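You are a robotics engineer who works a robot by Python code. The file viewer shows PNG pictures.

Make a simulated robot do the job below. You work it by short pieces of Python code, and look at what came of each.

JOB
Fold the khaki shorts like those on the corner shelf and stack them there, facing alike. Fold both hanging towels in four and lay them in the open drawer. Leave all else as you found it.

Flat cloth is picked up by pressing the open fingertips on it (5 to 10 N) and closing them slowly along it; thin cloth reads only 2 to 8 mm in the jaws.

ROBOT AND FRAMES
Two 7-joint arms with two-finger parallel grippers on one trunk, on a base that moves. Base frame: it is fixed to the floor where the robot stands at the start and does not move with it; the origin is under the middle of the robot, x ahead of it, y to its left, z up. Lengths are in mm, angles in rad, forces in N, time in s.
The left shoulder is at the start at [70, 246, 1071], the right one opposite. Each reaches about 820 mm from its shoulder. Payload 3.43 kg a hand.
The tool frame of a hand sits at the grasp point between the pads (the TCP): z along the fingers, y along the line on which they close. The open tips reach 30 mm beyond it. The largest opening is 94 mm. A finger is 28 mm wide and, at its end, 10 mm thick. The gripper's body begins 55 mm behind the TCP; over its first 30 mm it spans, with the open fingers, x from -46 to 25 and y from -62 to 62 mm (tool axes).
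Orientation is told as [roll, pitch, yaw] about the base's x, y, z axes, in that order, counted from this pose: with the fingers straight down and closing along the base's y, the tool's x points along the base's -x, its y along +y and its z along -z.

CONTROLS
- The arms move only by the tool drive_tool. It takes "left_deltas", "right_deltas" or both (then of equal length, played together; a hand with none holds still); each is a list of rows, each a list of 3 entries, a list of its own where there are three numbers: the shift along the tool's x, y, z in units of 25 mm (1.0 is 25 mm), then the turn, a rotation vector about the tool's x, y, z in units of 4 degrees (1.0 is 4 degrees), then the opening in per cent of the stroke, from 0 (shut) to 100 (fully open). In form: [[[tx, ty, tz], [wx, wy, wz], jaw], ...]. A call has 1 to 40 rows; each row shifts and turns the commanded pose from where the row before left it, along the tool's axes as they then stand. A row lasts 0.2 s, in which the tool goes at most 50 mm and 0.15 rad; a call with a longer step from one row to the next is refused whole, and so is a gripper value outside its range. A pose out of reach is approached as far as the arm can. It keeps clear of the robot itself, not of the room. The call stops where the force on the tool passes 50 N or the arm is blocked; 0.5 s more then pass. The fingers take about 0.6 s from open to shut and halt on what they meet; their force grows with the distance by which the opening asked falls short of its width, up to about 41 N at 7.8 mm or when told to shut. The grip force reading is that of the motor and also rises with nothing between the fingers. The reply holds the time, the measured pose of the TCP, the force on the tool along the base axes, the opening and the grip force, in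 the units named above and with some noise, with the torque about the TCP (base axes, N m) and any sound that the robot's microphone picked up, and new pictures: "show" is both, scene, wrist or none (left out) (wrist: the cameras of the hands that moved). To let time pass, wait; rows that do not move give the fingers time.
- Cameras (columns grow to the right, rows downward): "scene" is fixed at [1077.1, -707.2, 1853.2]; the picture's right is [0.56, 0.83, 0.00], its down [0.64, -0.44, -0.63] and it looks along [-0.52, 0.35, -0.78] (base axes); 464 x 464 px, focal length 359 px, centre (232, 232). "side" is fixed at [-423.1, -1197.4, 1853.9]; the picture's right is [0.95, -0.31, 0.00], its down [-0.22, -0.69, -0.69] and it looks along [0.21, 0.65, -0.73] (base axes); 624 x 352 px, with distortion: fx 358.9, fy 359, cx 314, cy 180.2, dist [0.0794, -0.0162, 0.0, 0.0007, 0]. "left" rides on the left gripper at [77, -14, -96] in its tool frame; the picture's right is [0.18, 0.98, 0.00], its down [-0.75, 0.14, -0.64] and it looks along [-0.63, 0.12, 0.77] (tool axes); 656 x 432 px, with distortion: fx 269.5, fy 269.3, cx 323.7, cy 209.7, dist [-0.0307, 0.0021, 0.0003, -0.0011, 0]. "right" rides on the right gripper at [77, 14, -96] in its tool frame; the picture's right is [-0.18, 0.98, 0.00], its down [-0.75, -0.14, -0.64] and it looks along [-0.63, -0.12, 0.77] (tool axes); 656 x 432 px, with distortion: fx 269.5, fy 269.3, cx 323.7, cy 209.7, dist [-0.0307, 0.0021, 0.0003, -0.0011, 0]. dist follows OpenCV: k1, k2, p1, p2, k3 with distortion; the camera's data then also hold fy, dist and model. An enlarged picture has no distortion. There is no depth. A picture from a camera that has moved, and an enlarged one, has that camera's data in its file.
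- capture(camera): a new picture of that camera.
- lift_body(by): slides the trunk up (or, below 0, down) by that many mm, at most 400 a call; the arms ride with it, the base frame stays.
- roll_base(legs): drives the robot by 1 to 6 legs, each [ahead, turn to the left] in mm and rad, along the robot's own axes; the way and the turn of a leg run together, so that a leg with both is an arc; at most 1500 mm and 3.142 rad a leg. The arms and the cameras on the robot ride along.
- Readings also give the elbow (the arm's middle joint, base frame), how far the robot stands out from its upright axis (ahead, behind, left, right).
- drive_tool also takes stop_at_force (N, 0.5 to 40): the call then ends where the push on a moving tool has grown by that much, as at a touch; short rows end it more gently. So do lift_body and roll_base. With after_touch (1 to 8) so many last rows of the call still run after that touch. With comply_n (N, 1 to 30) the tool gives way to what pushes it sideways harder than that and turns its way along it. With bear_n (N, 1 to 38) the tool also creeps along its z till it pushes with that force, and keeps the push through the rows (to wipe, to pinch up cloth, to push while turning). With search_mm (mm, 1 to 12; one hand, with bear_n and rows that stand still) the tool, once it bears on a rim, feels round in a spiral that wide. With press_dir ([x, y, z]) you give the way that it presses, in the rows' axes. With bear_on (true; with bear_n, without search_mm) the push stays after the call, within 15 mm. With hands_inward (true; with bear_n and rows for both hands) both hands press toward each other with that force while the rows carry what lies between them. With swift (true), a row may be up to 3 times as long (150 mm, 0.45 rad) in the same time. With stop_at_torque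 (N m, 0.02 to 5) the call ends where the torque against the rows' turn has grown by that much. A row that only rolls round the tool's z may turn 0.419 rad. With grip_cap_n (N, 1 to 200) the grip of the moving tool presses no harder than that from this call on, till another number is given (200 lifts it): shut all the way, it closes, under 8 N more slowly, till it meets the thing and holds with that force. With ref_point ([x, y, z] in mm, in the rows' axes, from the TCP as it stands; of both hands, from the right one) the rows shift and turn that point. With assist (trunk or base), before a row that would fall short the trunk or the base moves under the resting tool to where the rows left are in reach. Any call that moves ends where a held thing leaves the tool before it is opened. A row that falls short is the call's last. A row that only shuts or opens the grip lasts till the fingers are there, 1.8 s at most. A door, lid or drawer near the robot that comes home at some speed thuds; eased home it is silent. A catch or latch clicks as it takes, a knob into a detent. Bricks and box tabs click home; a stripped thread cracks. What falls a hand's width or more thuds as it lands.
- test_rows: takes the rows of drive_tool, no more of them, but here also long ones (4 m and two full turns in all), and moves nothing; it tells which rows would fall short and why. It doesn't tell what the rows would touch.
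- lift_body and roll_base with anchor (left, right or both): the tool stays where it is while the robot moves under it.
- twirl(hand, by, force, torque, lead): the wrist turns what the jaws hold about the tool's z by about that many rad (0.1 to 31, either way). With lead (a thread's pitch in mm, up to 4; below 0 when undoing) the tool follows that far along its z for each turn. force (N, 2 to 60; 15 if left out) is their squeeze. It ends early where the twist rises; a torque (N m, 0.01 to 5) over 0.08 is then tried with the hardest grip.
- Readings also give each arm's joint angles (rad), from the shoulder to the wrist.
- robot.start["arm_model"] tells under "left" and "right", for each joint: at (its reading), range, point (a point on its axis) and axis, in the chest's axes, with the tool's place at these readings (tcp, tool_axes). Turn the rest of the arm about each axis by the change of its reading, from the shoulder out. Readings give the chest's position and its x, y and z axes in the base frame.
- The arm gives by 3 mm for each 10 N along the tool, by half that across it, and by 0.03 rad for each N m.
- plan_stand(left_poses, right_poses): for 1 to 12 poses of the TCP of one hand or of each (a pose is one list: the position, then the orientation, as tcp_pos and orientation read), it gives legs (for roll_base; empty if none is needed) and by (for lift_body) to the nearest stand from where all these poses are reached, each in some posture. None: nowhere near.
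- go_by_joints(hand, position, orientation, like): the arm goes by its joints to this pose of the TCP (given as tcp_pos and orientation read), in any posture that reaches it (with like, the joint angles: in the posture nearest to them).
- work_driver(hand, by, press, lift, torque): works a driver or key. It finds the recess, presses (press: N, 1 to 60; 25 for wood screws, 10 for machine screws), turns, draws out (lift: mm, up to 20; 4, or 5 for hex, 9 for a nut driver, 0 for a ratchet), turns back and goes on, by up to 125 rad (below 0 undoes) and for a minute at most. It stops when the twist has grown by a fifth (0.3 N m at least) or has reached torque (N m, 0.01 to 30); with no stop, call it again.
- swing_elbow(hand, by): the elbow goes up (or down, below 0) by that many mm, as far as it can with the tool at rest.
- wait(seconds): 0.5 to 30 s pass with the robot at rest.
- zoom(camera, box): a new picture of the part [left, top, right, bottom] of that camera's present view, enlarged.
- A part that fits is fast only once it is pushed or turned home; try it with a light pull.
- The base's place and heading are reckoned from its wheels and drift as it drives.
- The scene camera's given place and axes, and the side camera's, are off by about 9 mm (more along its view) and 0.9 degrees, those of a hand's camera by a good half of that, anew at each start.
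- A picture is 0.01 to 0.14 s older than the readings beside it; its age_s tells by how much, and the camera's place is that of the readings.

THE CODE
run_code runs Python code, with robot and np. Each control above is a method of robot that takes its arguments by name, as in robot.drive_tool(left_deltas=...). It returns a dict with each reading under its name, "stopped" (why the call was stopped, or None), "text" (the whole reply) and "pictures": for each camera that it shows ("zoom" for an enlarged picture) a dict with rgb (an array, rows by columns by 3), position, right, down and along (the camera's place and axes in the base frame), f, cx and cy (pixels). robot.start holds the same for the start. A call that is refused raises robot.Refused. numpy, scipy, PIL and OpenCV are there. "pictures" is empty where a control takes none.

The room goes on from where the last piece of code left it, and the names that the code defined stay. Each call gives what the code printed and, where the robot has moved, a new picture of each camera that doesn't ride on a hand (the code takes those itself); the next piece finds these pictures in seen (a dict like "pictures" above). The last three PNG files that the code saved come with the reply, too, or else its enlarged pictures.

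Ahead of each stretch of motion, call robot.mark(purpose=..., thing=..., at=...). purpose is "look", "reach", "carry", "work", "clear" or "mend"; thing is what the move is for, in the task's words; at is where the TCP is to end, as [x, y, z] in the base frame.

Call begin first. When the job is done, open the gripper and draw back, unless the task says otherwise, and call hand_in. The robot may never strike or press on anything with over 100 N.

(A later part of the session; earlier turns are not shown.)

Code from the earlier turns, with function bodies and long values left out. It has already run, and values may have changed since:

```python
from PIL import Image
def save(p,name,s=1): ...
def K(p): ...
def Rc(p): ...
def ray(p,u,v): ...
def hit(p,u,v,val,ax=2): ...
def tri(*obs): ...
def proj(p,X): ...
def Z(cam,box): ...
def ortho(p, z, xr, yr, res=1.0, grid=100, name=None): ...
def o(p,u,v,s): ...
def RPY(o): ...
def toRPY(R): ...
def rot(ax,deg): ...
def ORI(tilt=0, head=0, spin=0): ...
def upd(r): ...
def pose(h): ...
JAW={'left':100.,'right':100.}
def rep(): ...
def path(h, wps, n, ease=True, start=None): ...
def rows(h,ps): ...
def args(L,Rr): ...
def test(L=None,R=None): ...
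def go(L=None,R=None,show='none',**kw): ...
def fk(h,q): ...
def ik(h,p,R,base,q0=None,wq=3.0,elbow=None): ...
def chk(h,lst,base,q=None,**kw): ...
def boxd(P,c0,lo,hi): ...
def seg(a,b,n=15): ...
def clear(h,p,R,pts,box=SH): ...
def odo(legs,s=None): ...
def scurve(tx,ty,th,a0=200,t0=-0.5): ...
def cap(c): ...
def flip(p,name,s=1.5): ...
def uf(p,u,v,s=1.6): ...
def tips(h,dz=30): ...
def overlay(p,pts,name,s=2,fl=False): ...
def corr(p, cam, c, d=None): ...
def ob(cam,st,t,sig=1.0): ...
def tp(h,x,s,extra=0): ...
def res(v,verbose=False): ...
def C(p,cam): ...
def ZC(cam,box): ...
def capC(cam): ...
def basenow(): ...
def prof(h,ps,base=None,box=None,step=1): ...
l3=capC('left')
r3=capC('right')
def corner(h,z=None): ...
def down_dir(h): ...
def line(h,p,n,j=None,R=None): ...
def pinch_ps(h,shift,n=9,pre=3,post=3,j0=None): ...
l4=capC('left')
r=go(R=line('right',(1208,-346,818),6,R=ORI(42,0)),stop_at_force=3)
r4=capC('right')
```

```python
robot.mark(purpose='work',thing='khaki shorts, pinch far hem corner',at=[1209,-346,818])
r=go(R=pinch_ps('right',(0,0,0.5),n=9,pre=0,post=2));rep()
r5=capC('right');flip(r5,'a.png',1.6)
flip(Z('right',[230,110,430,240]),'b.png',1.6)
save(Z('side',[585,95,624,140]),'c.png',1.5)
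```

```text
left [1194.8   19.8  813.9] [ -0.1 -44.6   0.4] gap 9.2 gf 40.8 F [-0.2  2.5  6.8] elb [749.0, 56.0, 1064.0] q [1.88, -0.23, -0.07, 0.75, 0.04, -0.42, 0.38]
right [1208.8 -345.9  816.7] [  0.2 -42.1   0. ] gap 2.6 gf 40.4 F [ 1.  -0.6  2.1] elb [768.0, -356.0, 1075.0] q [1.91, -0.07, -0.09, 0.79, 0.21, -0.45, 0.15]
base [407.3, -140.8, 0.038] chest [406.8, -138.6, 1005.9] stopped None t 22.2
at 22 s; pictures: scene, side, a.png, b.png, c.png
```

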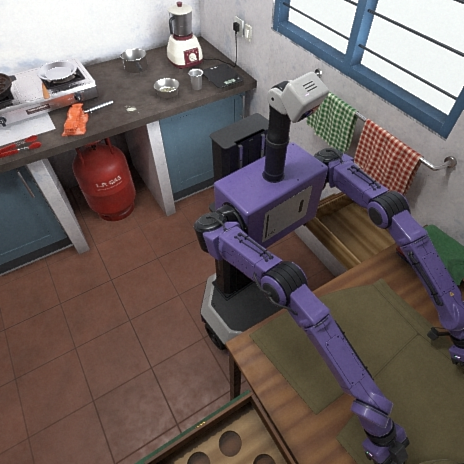

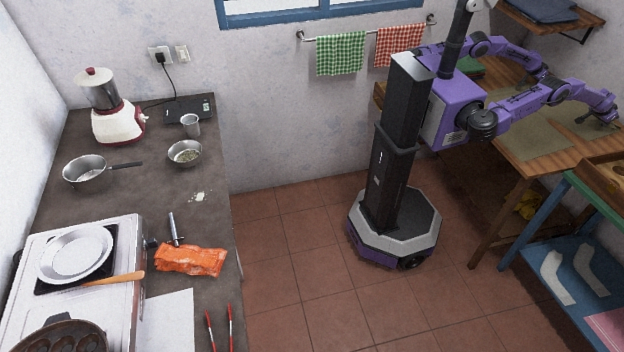

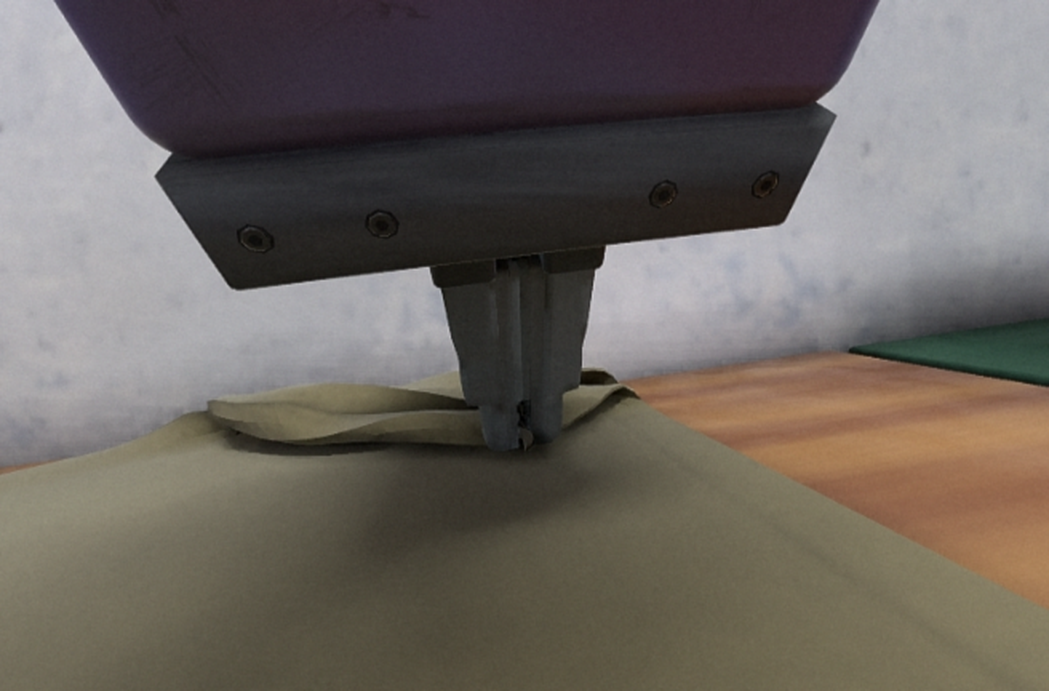

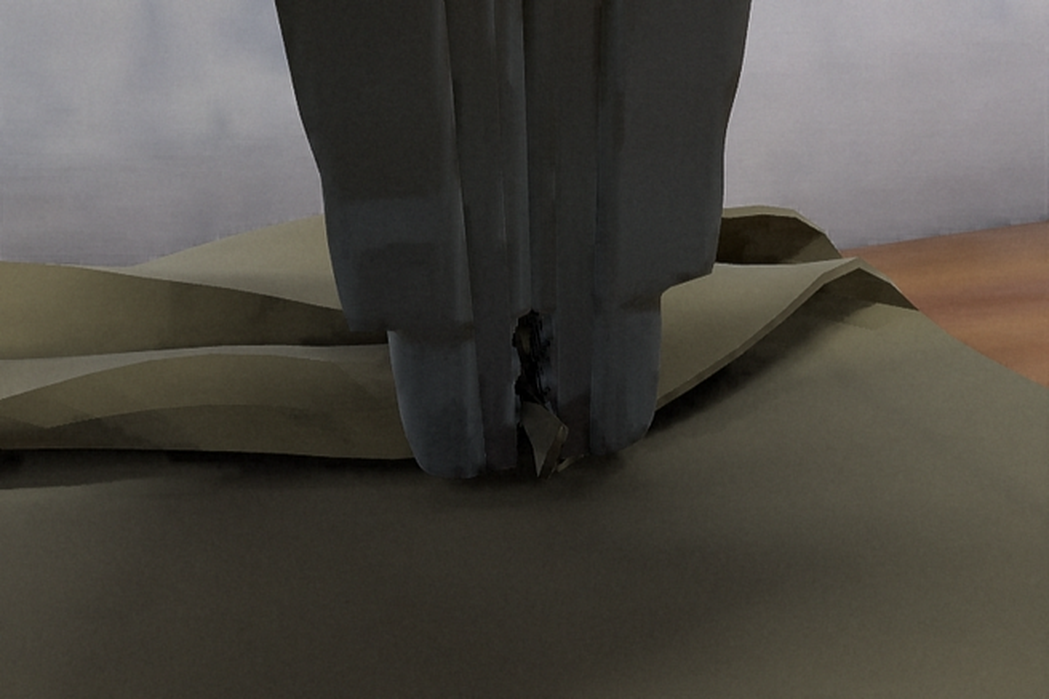

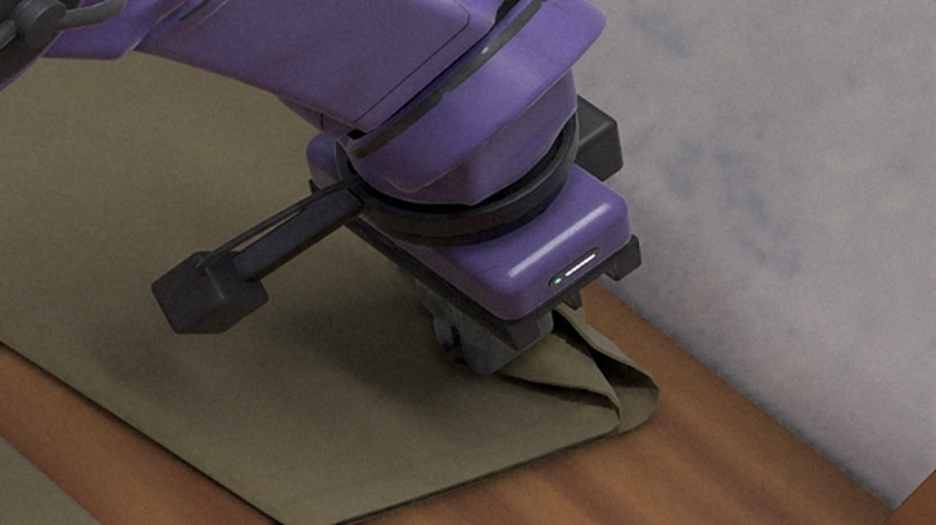

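```python
L=path('left',[(0.15,(1178,19,836),ORI(50,0),0),(0.45,(1115,17,868),ORI(58,0),0),(0.75,(1045,14,900),ORI(58,0),0),(1,(990,12,925),ORI(55,0),0)],16)
Rr=path('right',[(0.15,(1200,-348,865),ORI(42,0),0),(0.45,(1160,-355,975),ORI(42,0),0),(0.75,(1085,-362,1050),ORI(42,0),0),(1,(1005,-368,1078),ORI(42,0),0)],16)
prof('left',L,step=2);print([round(float(np.linalg.norm(a[0]-b[0]))) for a,b in zip(L,Rr)])
test(L,Rr)
b=list(basenow());b[3]=1235
chk('right',[((1005,-368,1078),ORI(42,0)),((900,-385,1040),ORI(36,0)),((800,-400,940),ORI(28,0)),((742,-412,830),ORI(22,0))],b)
chk('left',[((990,12,925),ORI(55,0)),((900,8,900),ORI(50,0)),((835,5,830),ORI(44,0))],b)
robot.mark(purpose='work',thing='khaki shorts, fold far half over near half',at=[1005,-368,1078])
r=go(L,Rr);rep()
save(Z('side',[500,60,624,175]),'a.png',1.6);save(Z('scene',[250,230,464,464]),'b.png',2)
```

```text
[1193.   20.  818.] err 0.0 [1.9, -0.24, -0.07, 0.78, 0.04, -0.39, 0.38] [ 746.   54. 1070.] [ 48.3  60.1  70.1 103.6]
   [1180.   19.  835.] err 0.0 [2.03, -0.28, -0.08, 1.0, 0.01, -0.2, 0.35] [ 733.   44. 1103.] [ 46.1  53.3  63.3 115.1]
   [1153.   18.  851.] err 0.0 [2.18, -0.33, -0.08, 1.24, -0.01, -0.01, 0.33] [ 713.   28. 1138.] [ 53.7  48.7  58.7 137.2]
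   [1120.   17.  866.] err 0.1 [2.32, -0.37, -0.05, 1.47, 0.06, 0.18, 0.2] [ 690.   15. 1168.] [ 72.2  58.1  68.1 164.2]
   [1087.   16.  881.] err 0.0 [2.45, -0.37, 0.02, 1.65, 0.09, 0.25, 0.13] [ 666.   12. 1195.] [ 84.5  67.5  74.3 190.6]
   [1052.   14.  897.] err 0.0 [2.58, -0.37, 0.07, 1.8, 0.1, 0.29, 0.11] [ 639.   10. 1219.] [101.6  84.6  79.2 219.6]
   [1020.   13.  911.] err 0.0 [2.71, -0.36, 0.12, 1.93, 0.11, 0.27, 0.12] [ 610.    9. 1239.] [120.2 103.2  81.8 249.4]
   [995.  12. 923.] err 0.0 [2.81, -0.35, 0.16, 2.02, 0.12, 0.23, 0.13] [ 586.   10. 1252.] [137.1 120.1  84.4 274.3]
[366, 367, 368, 371, 376, 382, 388, 393, 398, 402, 406, 408, 409, 410, 410, 410]
left_deltas max step 18.9 mm 2.5 deg
right_deltas max step 29.8 mm 0.1 deg
every row is in reach
right [1005 -368 1078] err 0.1 q [2.62, -0.02, -0.02, 1.98, 0.01, 0.11, -0.02] elb [ 656. -369. 1471.] wr [ 878. -368. 1219.]
right [ 900 -385 1040] err 0.0 q [2.73, 0.03, -0.04, 2.32, -0.07, 0.25, -0.07] elb [ 628. -385. 1489.] wr [ 788. -385. 1194.]
right [ 800 -400  940] err 2.1 q [2.47, 0.08, -0.09, 2.48, -0.22, 0.59, -0.17] elb [ 690. -400. 1442.] wr [ 713. -400. 1107.]
right [ 742 -412  830] err 0.0 q [2.01, 0.13, -0.1, 2.36, -0.34, 0.86, -0.24] elb [ 760. -411. 1330.] wr [ 671. -412. 1006.]
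left [990  12 925] err 0.1 q [2.11, -0.37, 0.08, 1.83, 0.1, 0.8, -0.16] elb [ 717.   12. 1348.] wr [ 834.   12. 1034.]
left [900   8 900] err 0.0 q [2.14, -0.37, 0.18, 2.07, 0.09, 0.97, -0.22] elb [ 713.    9. 1355.] wr [ 754.    8. 1022.]
left [835   5 830] err 0.0 q [1.93, -0.37, 0.18, 2.07, 0.06, 1.1, -0.28] elb [ 733.   10. 1301.] wr [703.   5. 967.]
left [991.4  12.6 921.4] [  0.2 -54.5  -0.6] gap 9.2 gf 39.8 F [ 1.6 -0.2 -1.2] elb [645.0, 226.0, 1207.0] q [2.5, 0.45, 0.63, 2.04, -1.94, -0.86, 2.05]
right [1006.1 -366.4 1079.4] [ -0.1 -41.7  -0.2] gap 2.6 gf 41.1 F [ 0.1  1.6 -0.1] elb [617.0, -572.0, 1184.0] q [2.62, 0.81, 0.87, 1.74, -1.07, -1.31, 1.22]
base [407.3, -140.8, 0.038] chest [408.2, -138.7, 1006.1] stopped None t 29.7
at 31 s; pictures: scene, side, a.png, b.png
```

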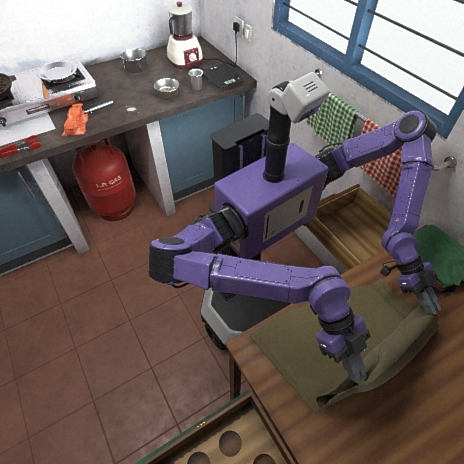

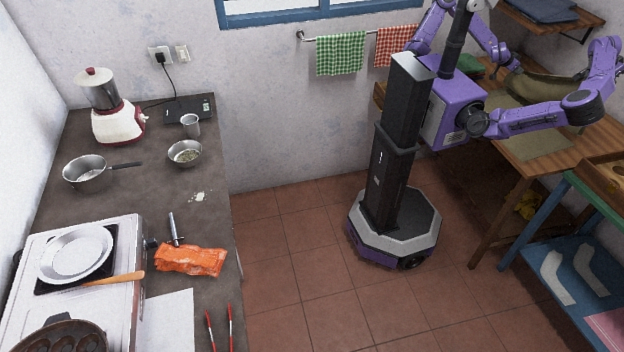

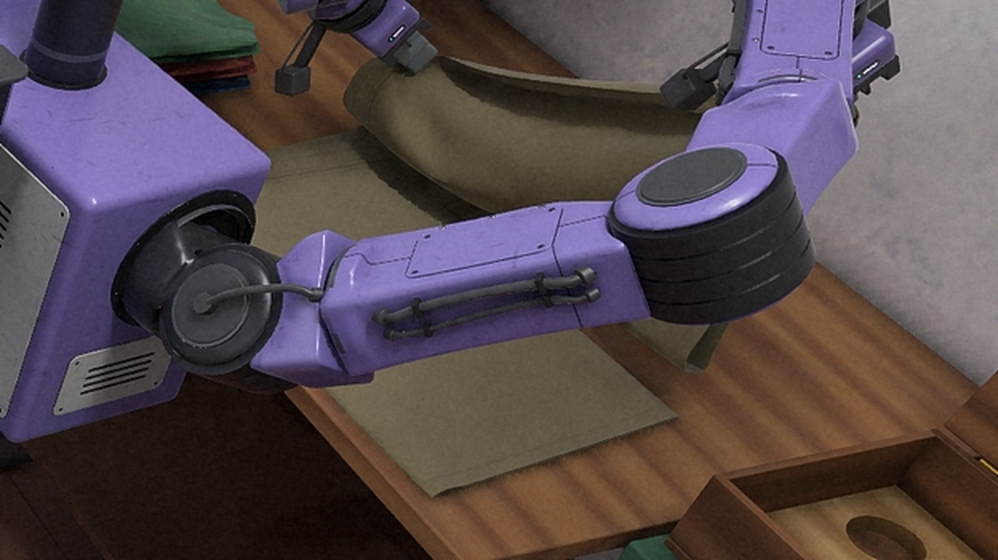

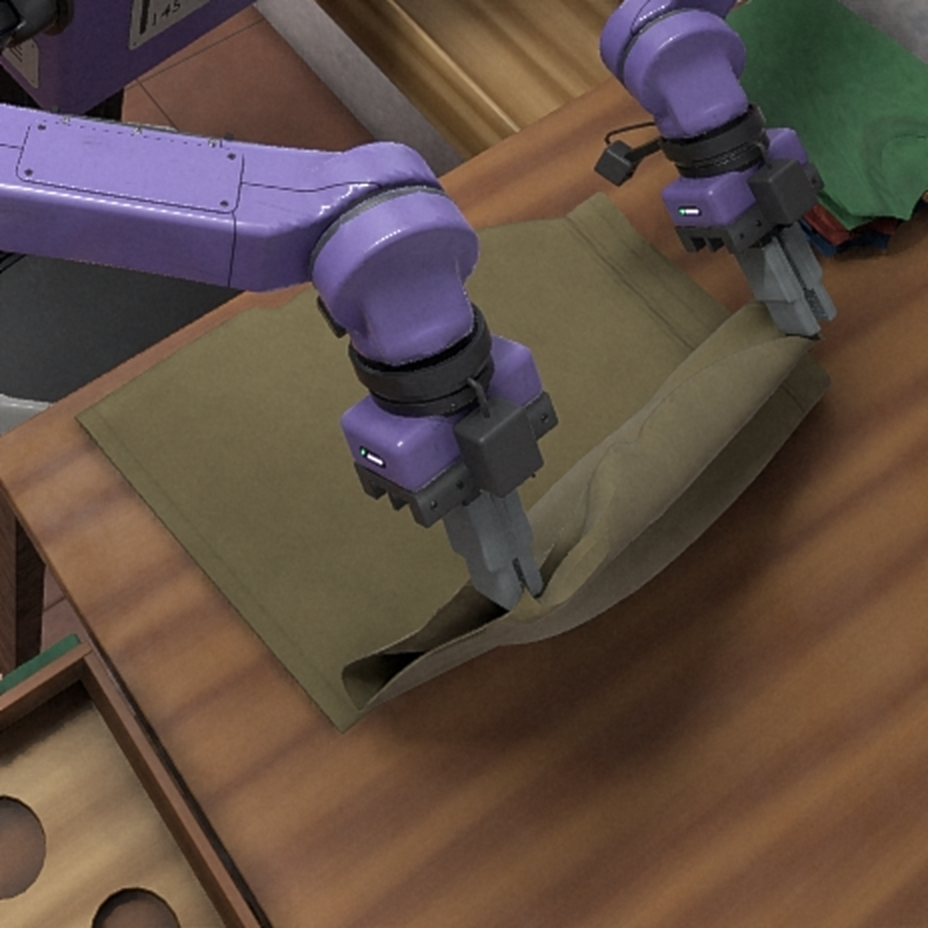

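```python
robot.mark(purpose='work',thing='khaki shorts, fold far half over near half',at=[745,-408,832])
r=upd(robot.lift_body(by=225,anchor='both'));rep()
L=path('left',[(0.4,(925,10,920),ORI(52,0),0),(0.75,(872,7,880),ORI(48,0),0),(1,(848,6,850),ORI(46,0),0)],14)
Rr=path('right',[(0.4,(890,-385,1040),ORI(36,0),0),(0.75,(800,-400,940),ORI(28,0),0),(1,(760,-408,868),ORI(24,0),0)],14)
print([round(float(np.linalg.norm(a[0]-b[0]))) for a,b in zip(L,Rr)])
t=test(L,Rr);print(t.keys())
```

```text
left [991.1  12.6 921.6] [  0.2 -54.5  -0.6] gap 9.2 gf 39.9 F [ 1.1  0.2 -1.2] elb [738.0, 207.0, 1288.0] q [1.87, 0.37, 0.61, 1.83, -2.54, -1.05, 2.55]
right [1006.4 -366.5 1079.3] [ -0.2 -41.7  -0.2] gap 2.6 gf 41.2 F [0.8 0.6 0.2] elb [660.0, -585.0, 1348.0] q [2.3, 0.87, 0.69, 1.98, -1.78, -0.95, 1.59]
base [407.3, -140.8, 0.038] chest [408.4, -138.6, 1231.2] stopped None t 35.1
[412, 413, 414, 414, 414, 414, 415, 415, 416, 418, 420, 421, 423, 424]
left_deltas max step 17.8 mm 1.0 deg
right_deltas max step 35.3 mm 1.9 deg
every row is in reach
dict_keys(['stopped', 'text', 'every row is in reach', 'pictures'])
at 35 s; pictures: scene, side
```

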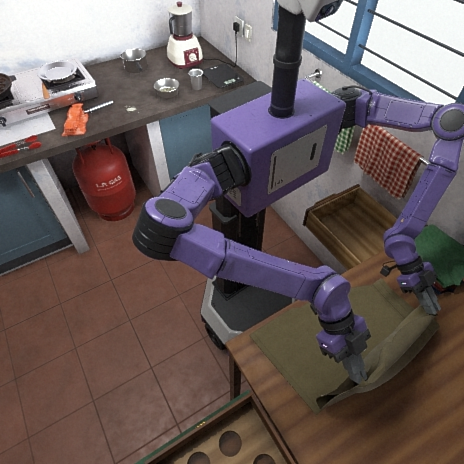

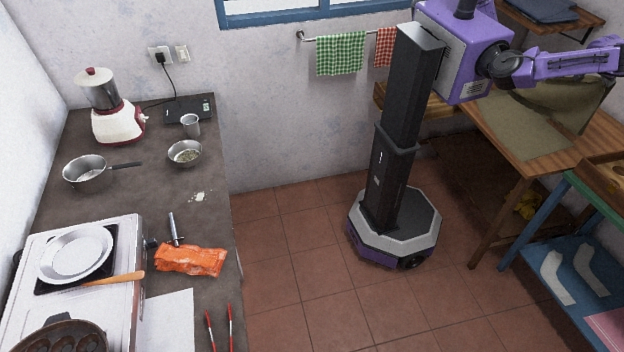

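```python
r=go(L,Rr);rep()
c5=ZC('scene',[215,200,464,464]);save(c5,'a.png',2);s5=ZC('side',[470,65,624,175]);save(s5,'b.png',1.6)
l5=capC('left');r5=capC('right')
im=Image.fromarray(np.vstack([l5['rgb'][::-1,::-1],r5['rgb'][::-1,::-1]])).resize((984,1296),Image.LANCZOS);im.save('c.png')
```

```text
left [848.1   5.4 850.2] [ -0.4 -46.1   0.3] gap 9.2 gf 39.8 F [ 0.7 -1.7 -1.1] elb [740.0, 216.0, 1242.0] q [1.7, 0.4, 0.58, 2.11, -2.52, -1.37, 2.77]
right [ 759.3 -408.6  867.6] [  0.1 -24.2   0.1] gap 2.6 gf 41.1 F [0.9 2.6 0.2] elb [582.0, -657.0, 1245.0] q [2.07, 1.31, 0.26, 2.44, -2.43, -1.06, 1.88]
base [407.3, -140.8, 0.038] chest [408.3, -138.7, 1230.6] stopped None t 38.5
at 39 s; pictures: scene, side, a.png, b.png, c.png
```

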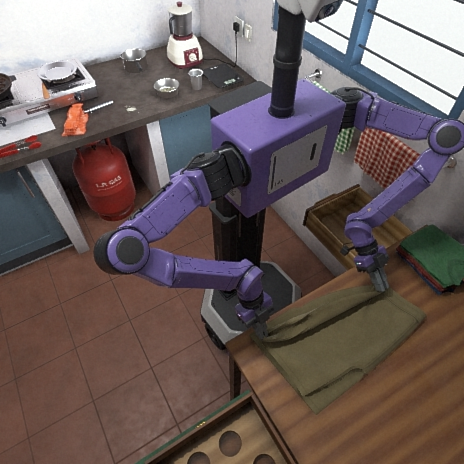

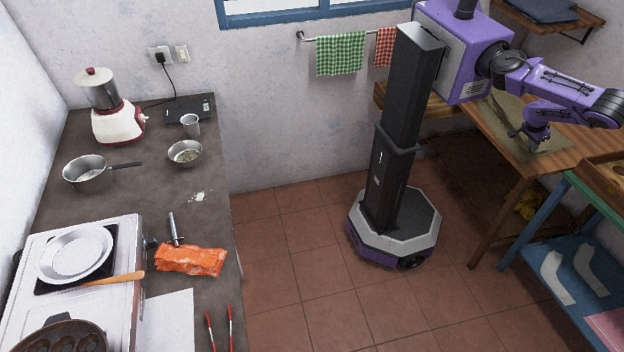

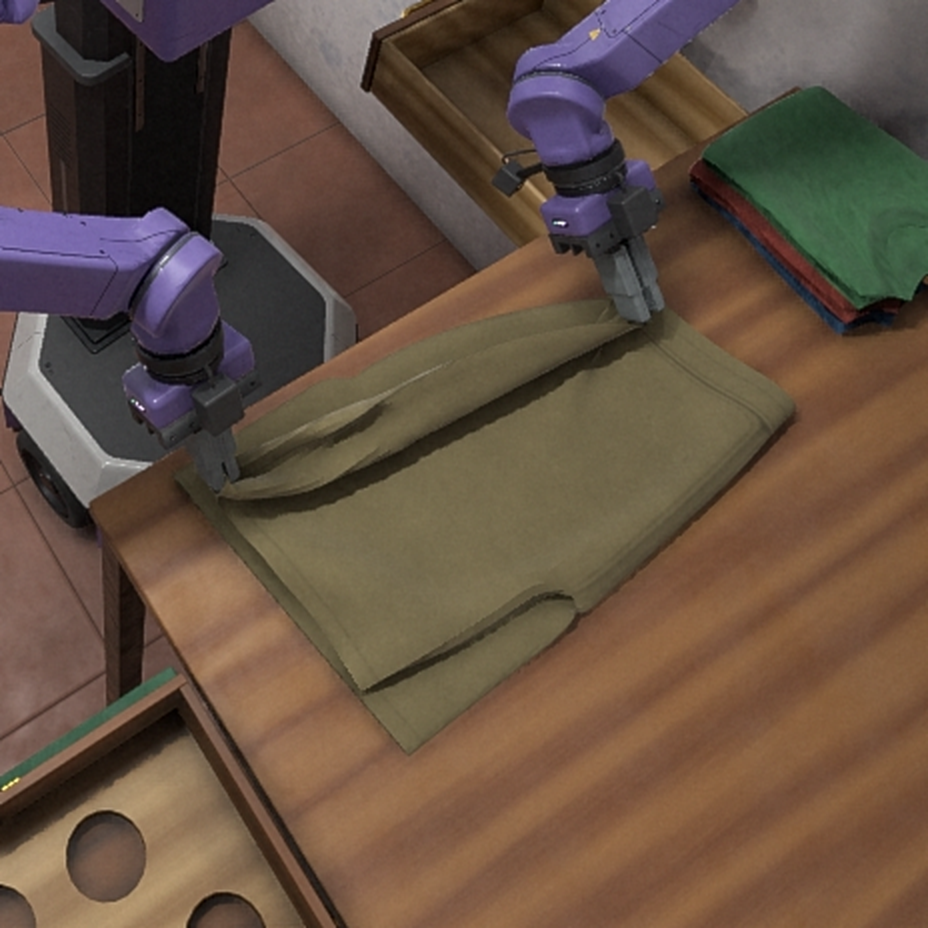

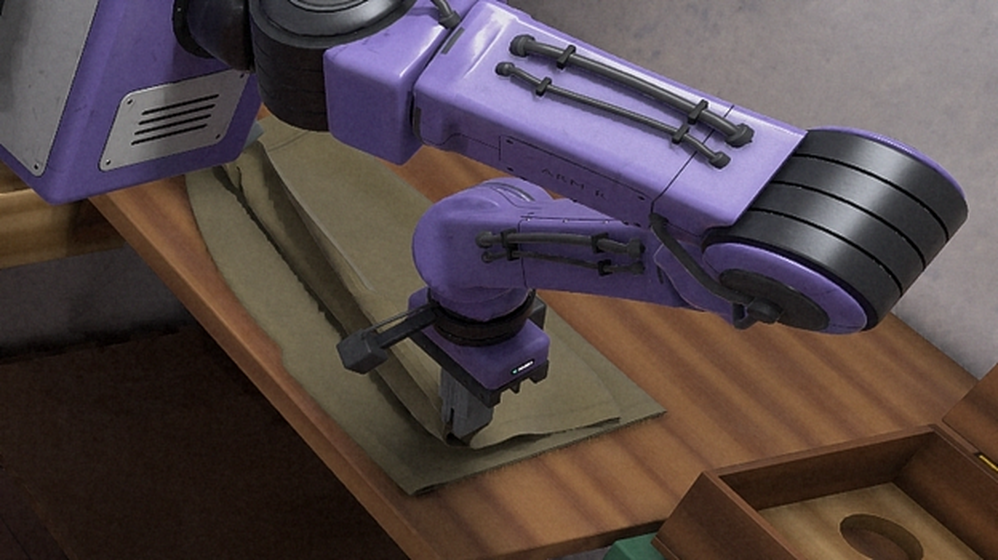

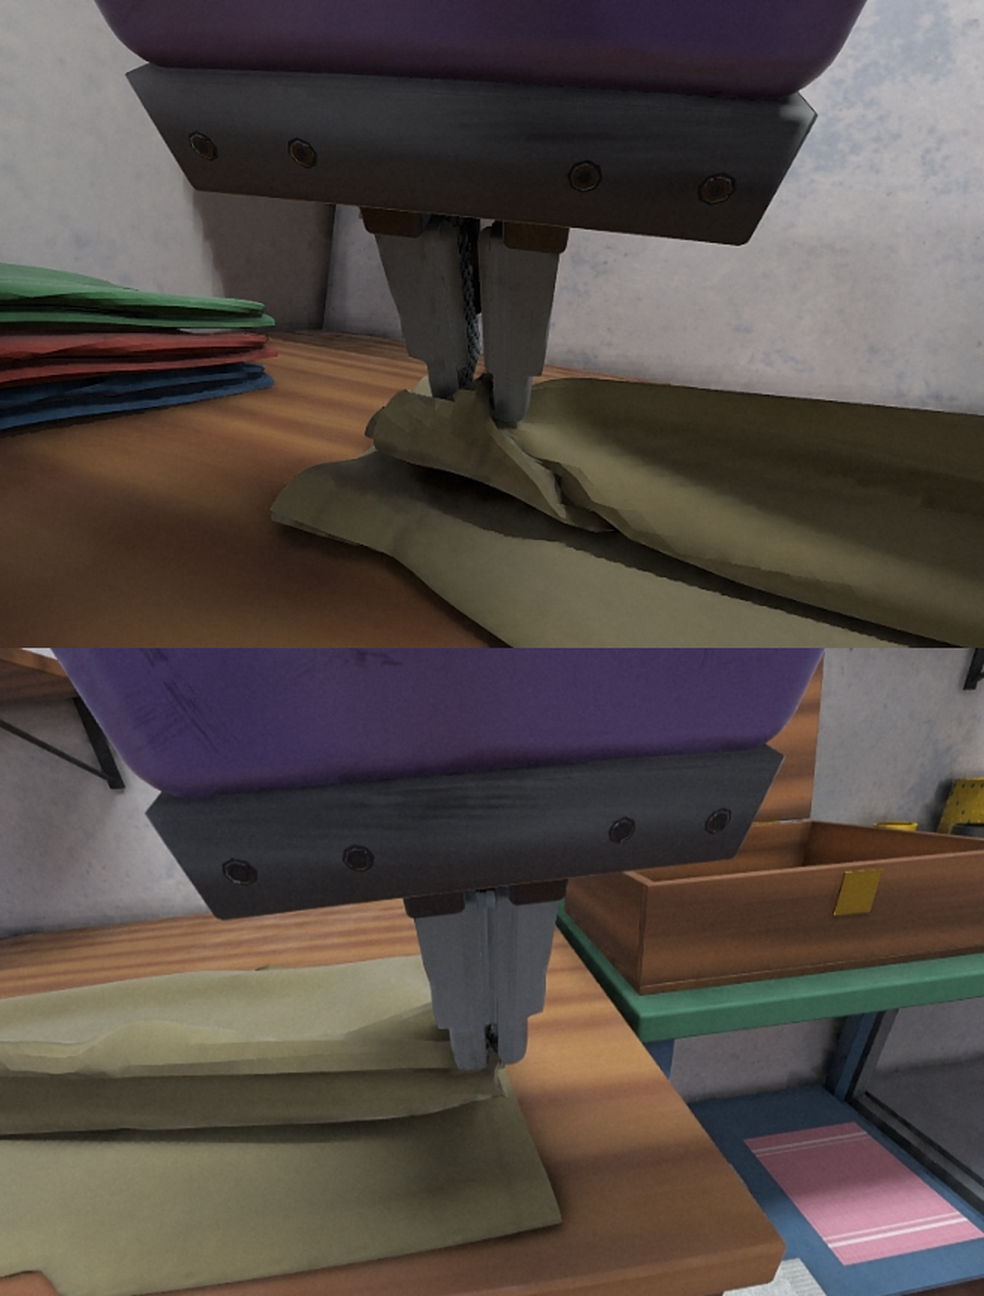

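```python
c6=ZC('scene',[295,355,375,420]);save(c6,'a.png',2.2)
c7=ZC('scene',[245,285,345,365]);save(c7,'b.png',2.2)
s6=ZC('side',[525,120,585,165]);save(s6,'c.png',1.7)
print(hit(*o(c5,364,691,2),795),hit(*o(c5,410,752,2),786),hit(*o(c5,578,612,2),790),hit(*o(c5,545,590,2),795),hit(*o(c5,795,408,2),795),hit(*o(c5,176,478,2),786))
print(tri(o(c5,364,691,2),o(s5,620,419,1.6)))
```

```text
[ 959.6 -408.1  795. ] [1011.2 -406.4  786. ] [1014.2 -225.5  790. ] [ 987.1 -236.3  795. ] [1004.8   63.6  795. ] [ 735.2 -421.   786. ]
(array([ 959.3, -407.2,  790.4]), [0.5, 0.5])
at 39 s; pictures: a.png, b.png, c.png
```

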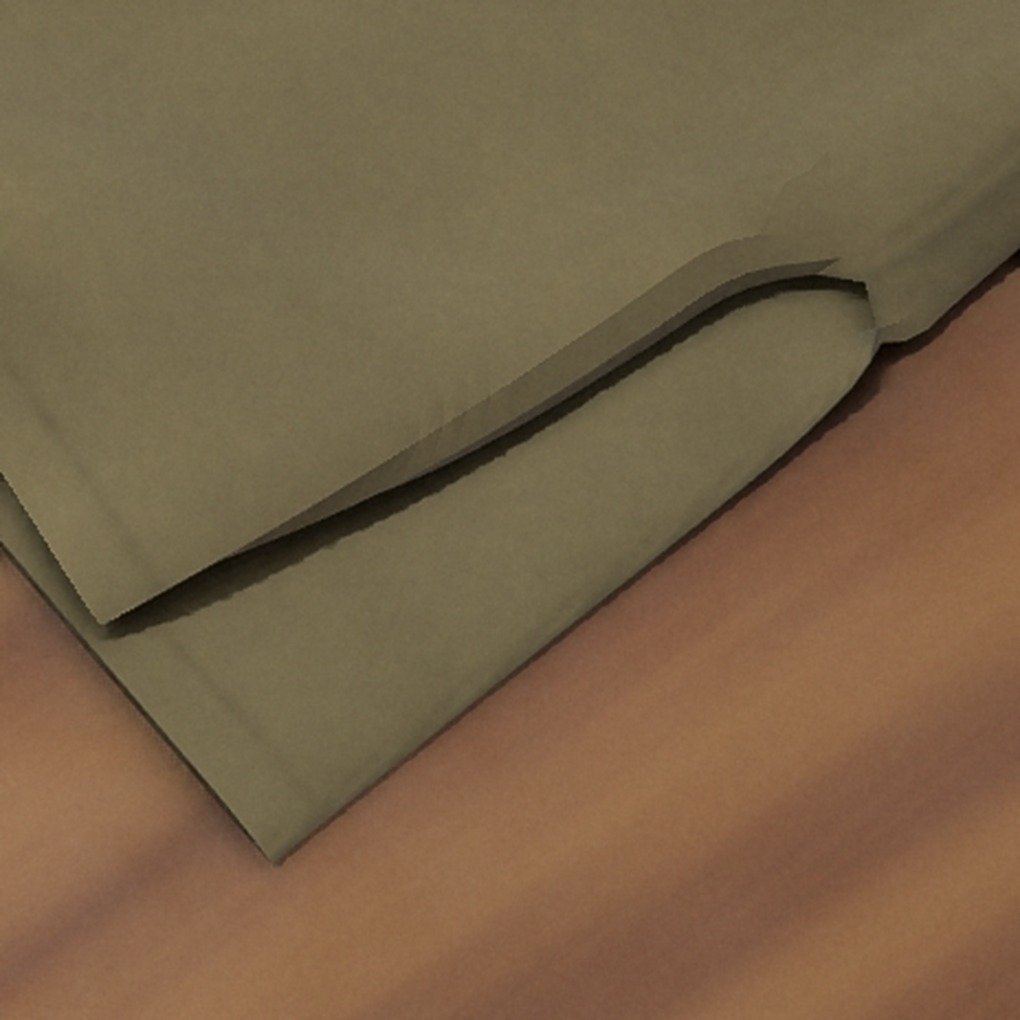

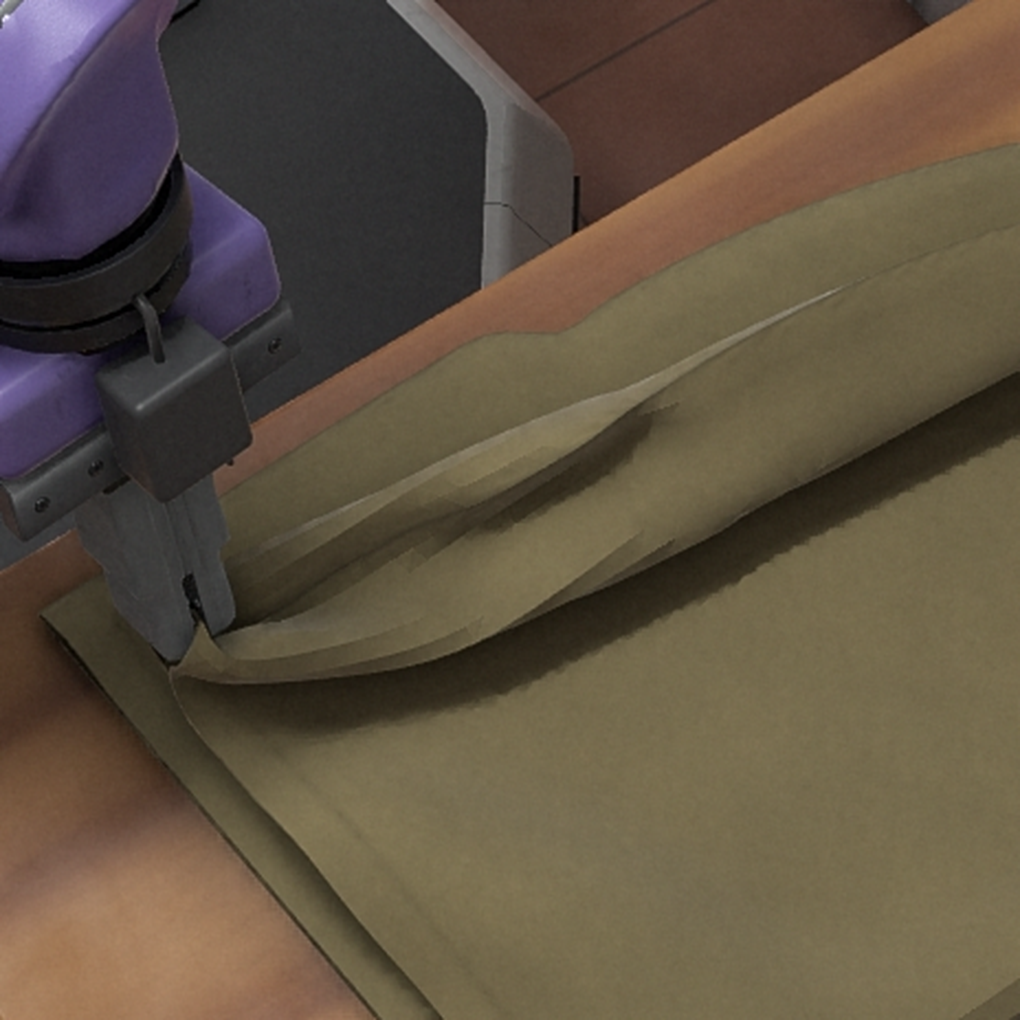

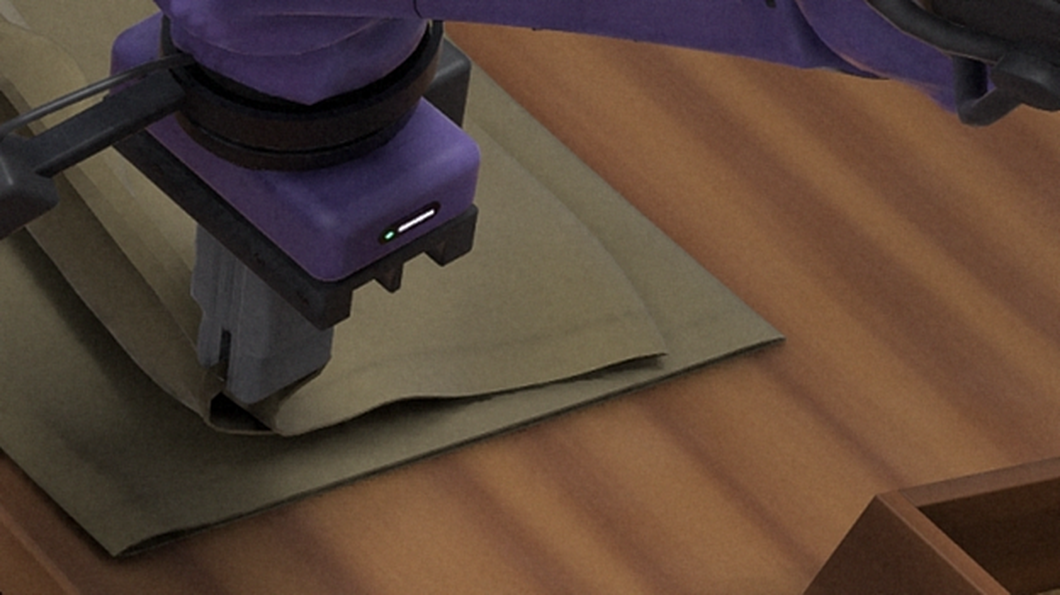

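```python
L=path('left',[(0.5,(925,8,915),ORI(58,0),0),(1,(1000,12,955),ORI(70,0),0)],14)
Rr=path('right',[(0.45,(880,-392,1000),ORI(24,28),0),(1,(1048,-374,1078),ORI(24,55),0)],14)
print([round(float(np.linalg.norm(a[0]-b[0]))) for a,b in zip(L,Rr)])
test(L,Rr)
L2=path('left',[(1,(865,6,880),ORI(75,0),0)],12,start=L[-1])
R2=path('right',[(1,(795,-408,872),ORI(24,55),0)],12,start=Rr[-1])
test(L+L2,Rr+R2);
```

```text
[423, 420, 418, 416, 414, 412, 410, 409, 409, 408, 408, 408, 408, 408]
left_deltas max step 17.4 mm 2.0 deg
right_deltas max step 34.7 mm 5.2 deg
every row is in reach
left_deltas max step 17.4 mm 2.0 deg
right_deltas max step 34.7 mm 5.2 deg
every row is in reach
at 39 s; pictures: scene, side
```

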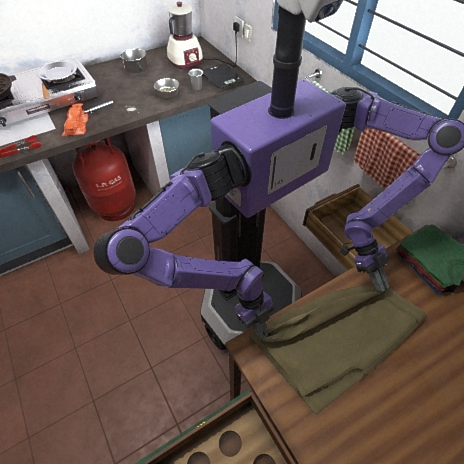

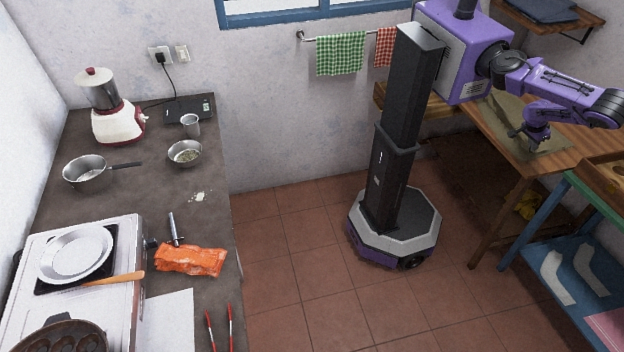

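```python
robot.mark(purpose='mend',thing='khaki shorts, lift the top half to lay it again',at=[1048,-374,1078])
r=go(L,Rr);rep()
c5=ZC('scene',[215,200,464,464]);save(c5,'a.png',2);s5=ZC('side',[470,65,624,175]);save(s5,'b.png',1.6)
def both(name='c.png',fl=True):
    l=capC('left');r=capC('right');k=-1 if fl else 1
    Image.fromarray(np.vstack([l['rgb'][::k,::k],r['rgb'][::k,::k]])).resize((984,1296),Image.LANCZOS).save(name);return l,r
l5,r5=both()
```

```text
left [999.8  12.5 954.9] [  0.9 -69.8  -0.7] gap 9.2 gf 39.8 F [ 0.6  0.5 -1.8] elb [738.0, 212.0, 1277.0] q [1.83, 0.38, 0.62, 1.86, -2.69, -1.35, 2.77]
right [1049.1 -373.3 1077.4] [  0.  -23.8  55. ] gap 2.6 gf 40.7 F [-0.7  0.4 -0.4] elb [700.0, -559.0, 1321.0] q [2.07, 0.76, 0.87, 1.37, -0.6, -1.13, -0.28]
base [407.3, -140.8, 0.038] chest [408.4, -138.4, 1230.7] stopped None t 42.0
at 44 s; pictures: scene, side, a.png, b.png, c.png
```

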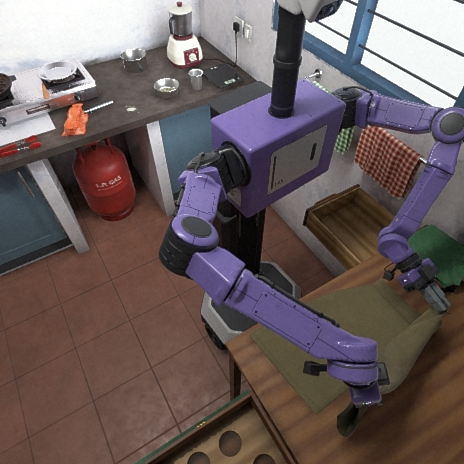

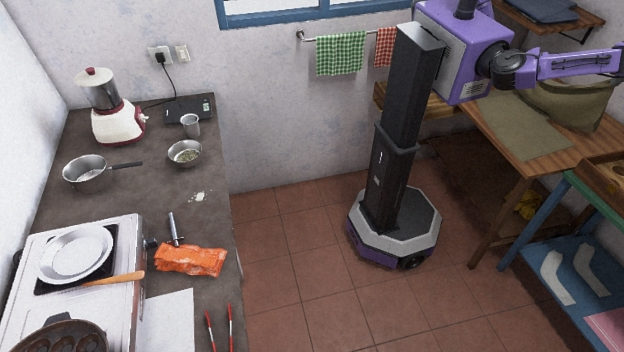

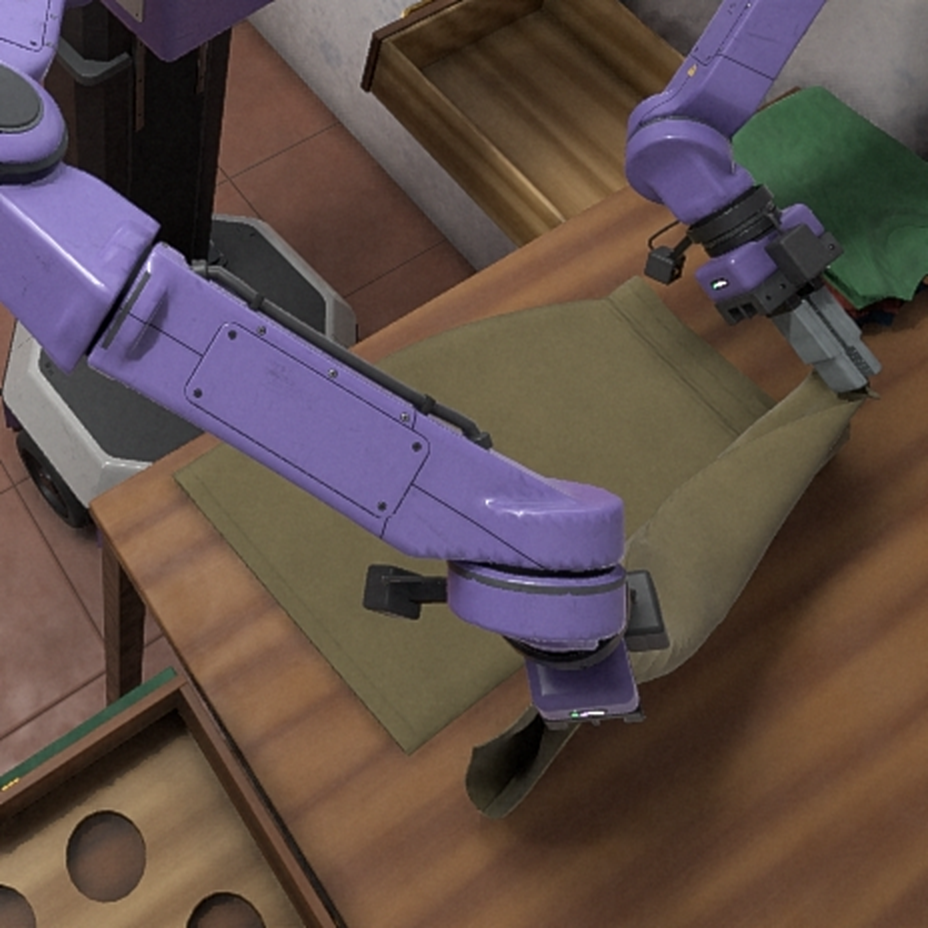

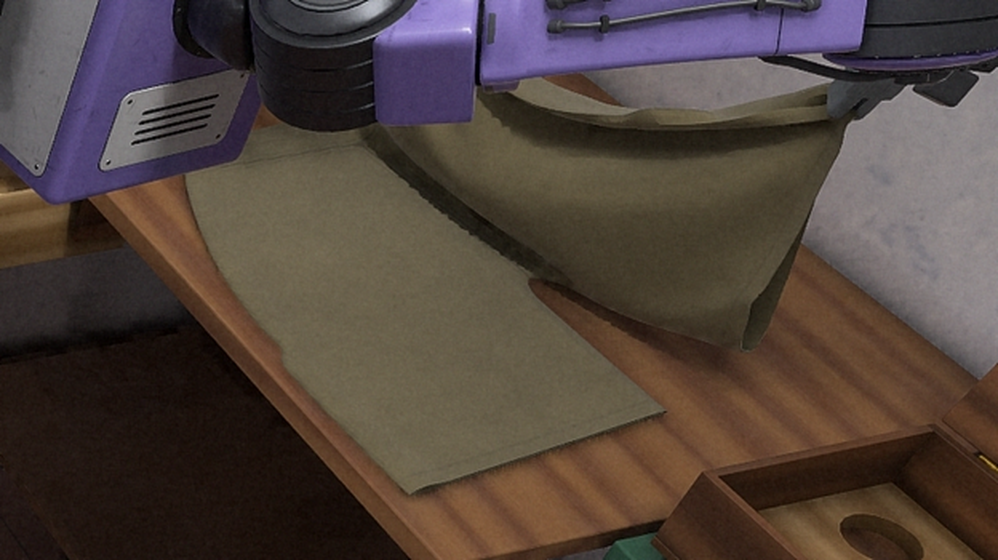

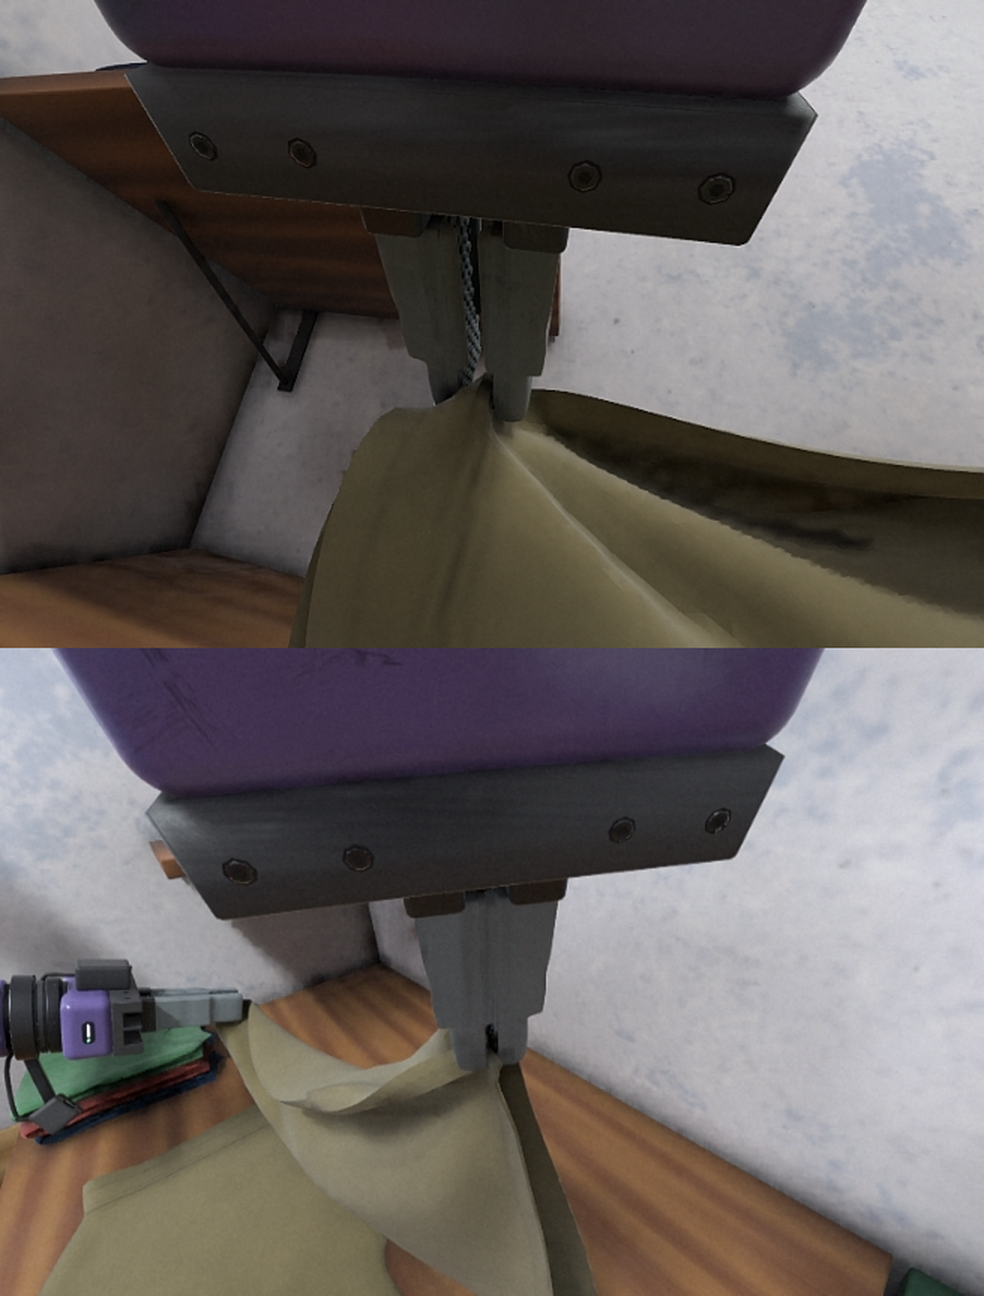

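```python
print(tri(o(c5,486,816,2),o(s5,745,350,1.6)))
print(tri(o(c5,472,750,2),o(s5,752,305,1.6)))
save(ZC('side',[555,100,605,140]),'a.png',1.6)
```

```text
(array([1074.3, -402.2,  829.1]), [1.5, 1.5])
(array([1040.5, -400.9,  887.3]), [1.0, 1.0])
at 45 s; pictures: a.png
```

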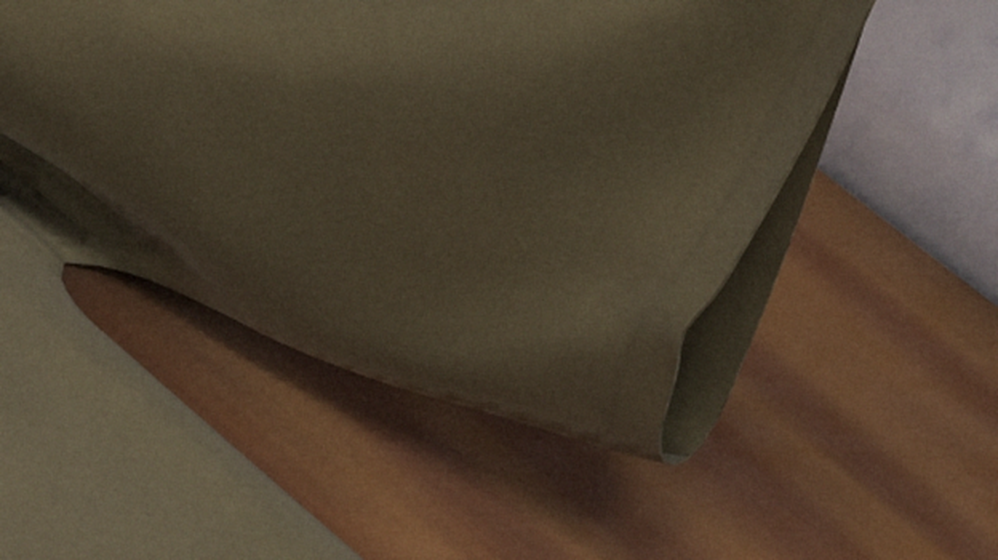

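```python
robot.mark(purpose='work',thing='khaki shorts, lay far half on near half',at=[805,-408,862])
L=path('left',[(0.22,(975,11,948),ORI(72,0),0),(1,(868,6,882),ORI(76,0),0)],18)
Rr=path('right',[(0.22,(998,-381,1036),ORI(24,55),0),(0.6,(905,-394,938),ORI(24,55),0),(1,(808,-408,862),ORI(24,55),0)],18)
print([round(float(np.linalg.norm(a[0]-b[0]))) for a,b in zip(L,Rr)])
test(L,Rr)
r=go(L,Rr);rep()
c5=ZC('scene',[215,200,464,464]);save(c5,'a.png',2);s5=ZC('side',[470,65,624,175]);save(s5,'b.png',1.6)
l5,r5=both()
```

```text
[407, 406, 404, 403, 402, 401, 400, 400, 401, 402, 404, 406, 409, 411, 414, 416, 418, 419]
left_deltas max step 11.7 mm 0.6 deg
right_deltas max step 23.6 mm 0.1 deg
every row is in reach
left [868.1   5.4 882. ] [ -1.3 -76.    1.1] gap 9.2 gf 40.3 F [ 0.7 -0.6 -1.1] elb [727.0, 233.0, 1172.0] q [1.44, 0.47, 0.66, 2.02, -2.82, -1.95, 3.01]
right [ 807.6 -408.5  862. ] [ -0.1 -24.   55. ] gap 2.6 gf 41.6 F [ 0.   1.7 -0.3] elb [578.0, -658.0, 1245.0] q [2.09, 1.33, 0.36, 2.16, -1.7, -0.59, 0.05]
base [407.3, -140.8, 0.038] chest [408.2, -138.8, 1230.1] stopped None t 49.1
at 49 s; pictures: scene, side, a.png, b.png, c.png
```

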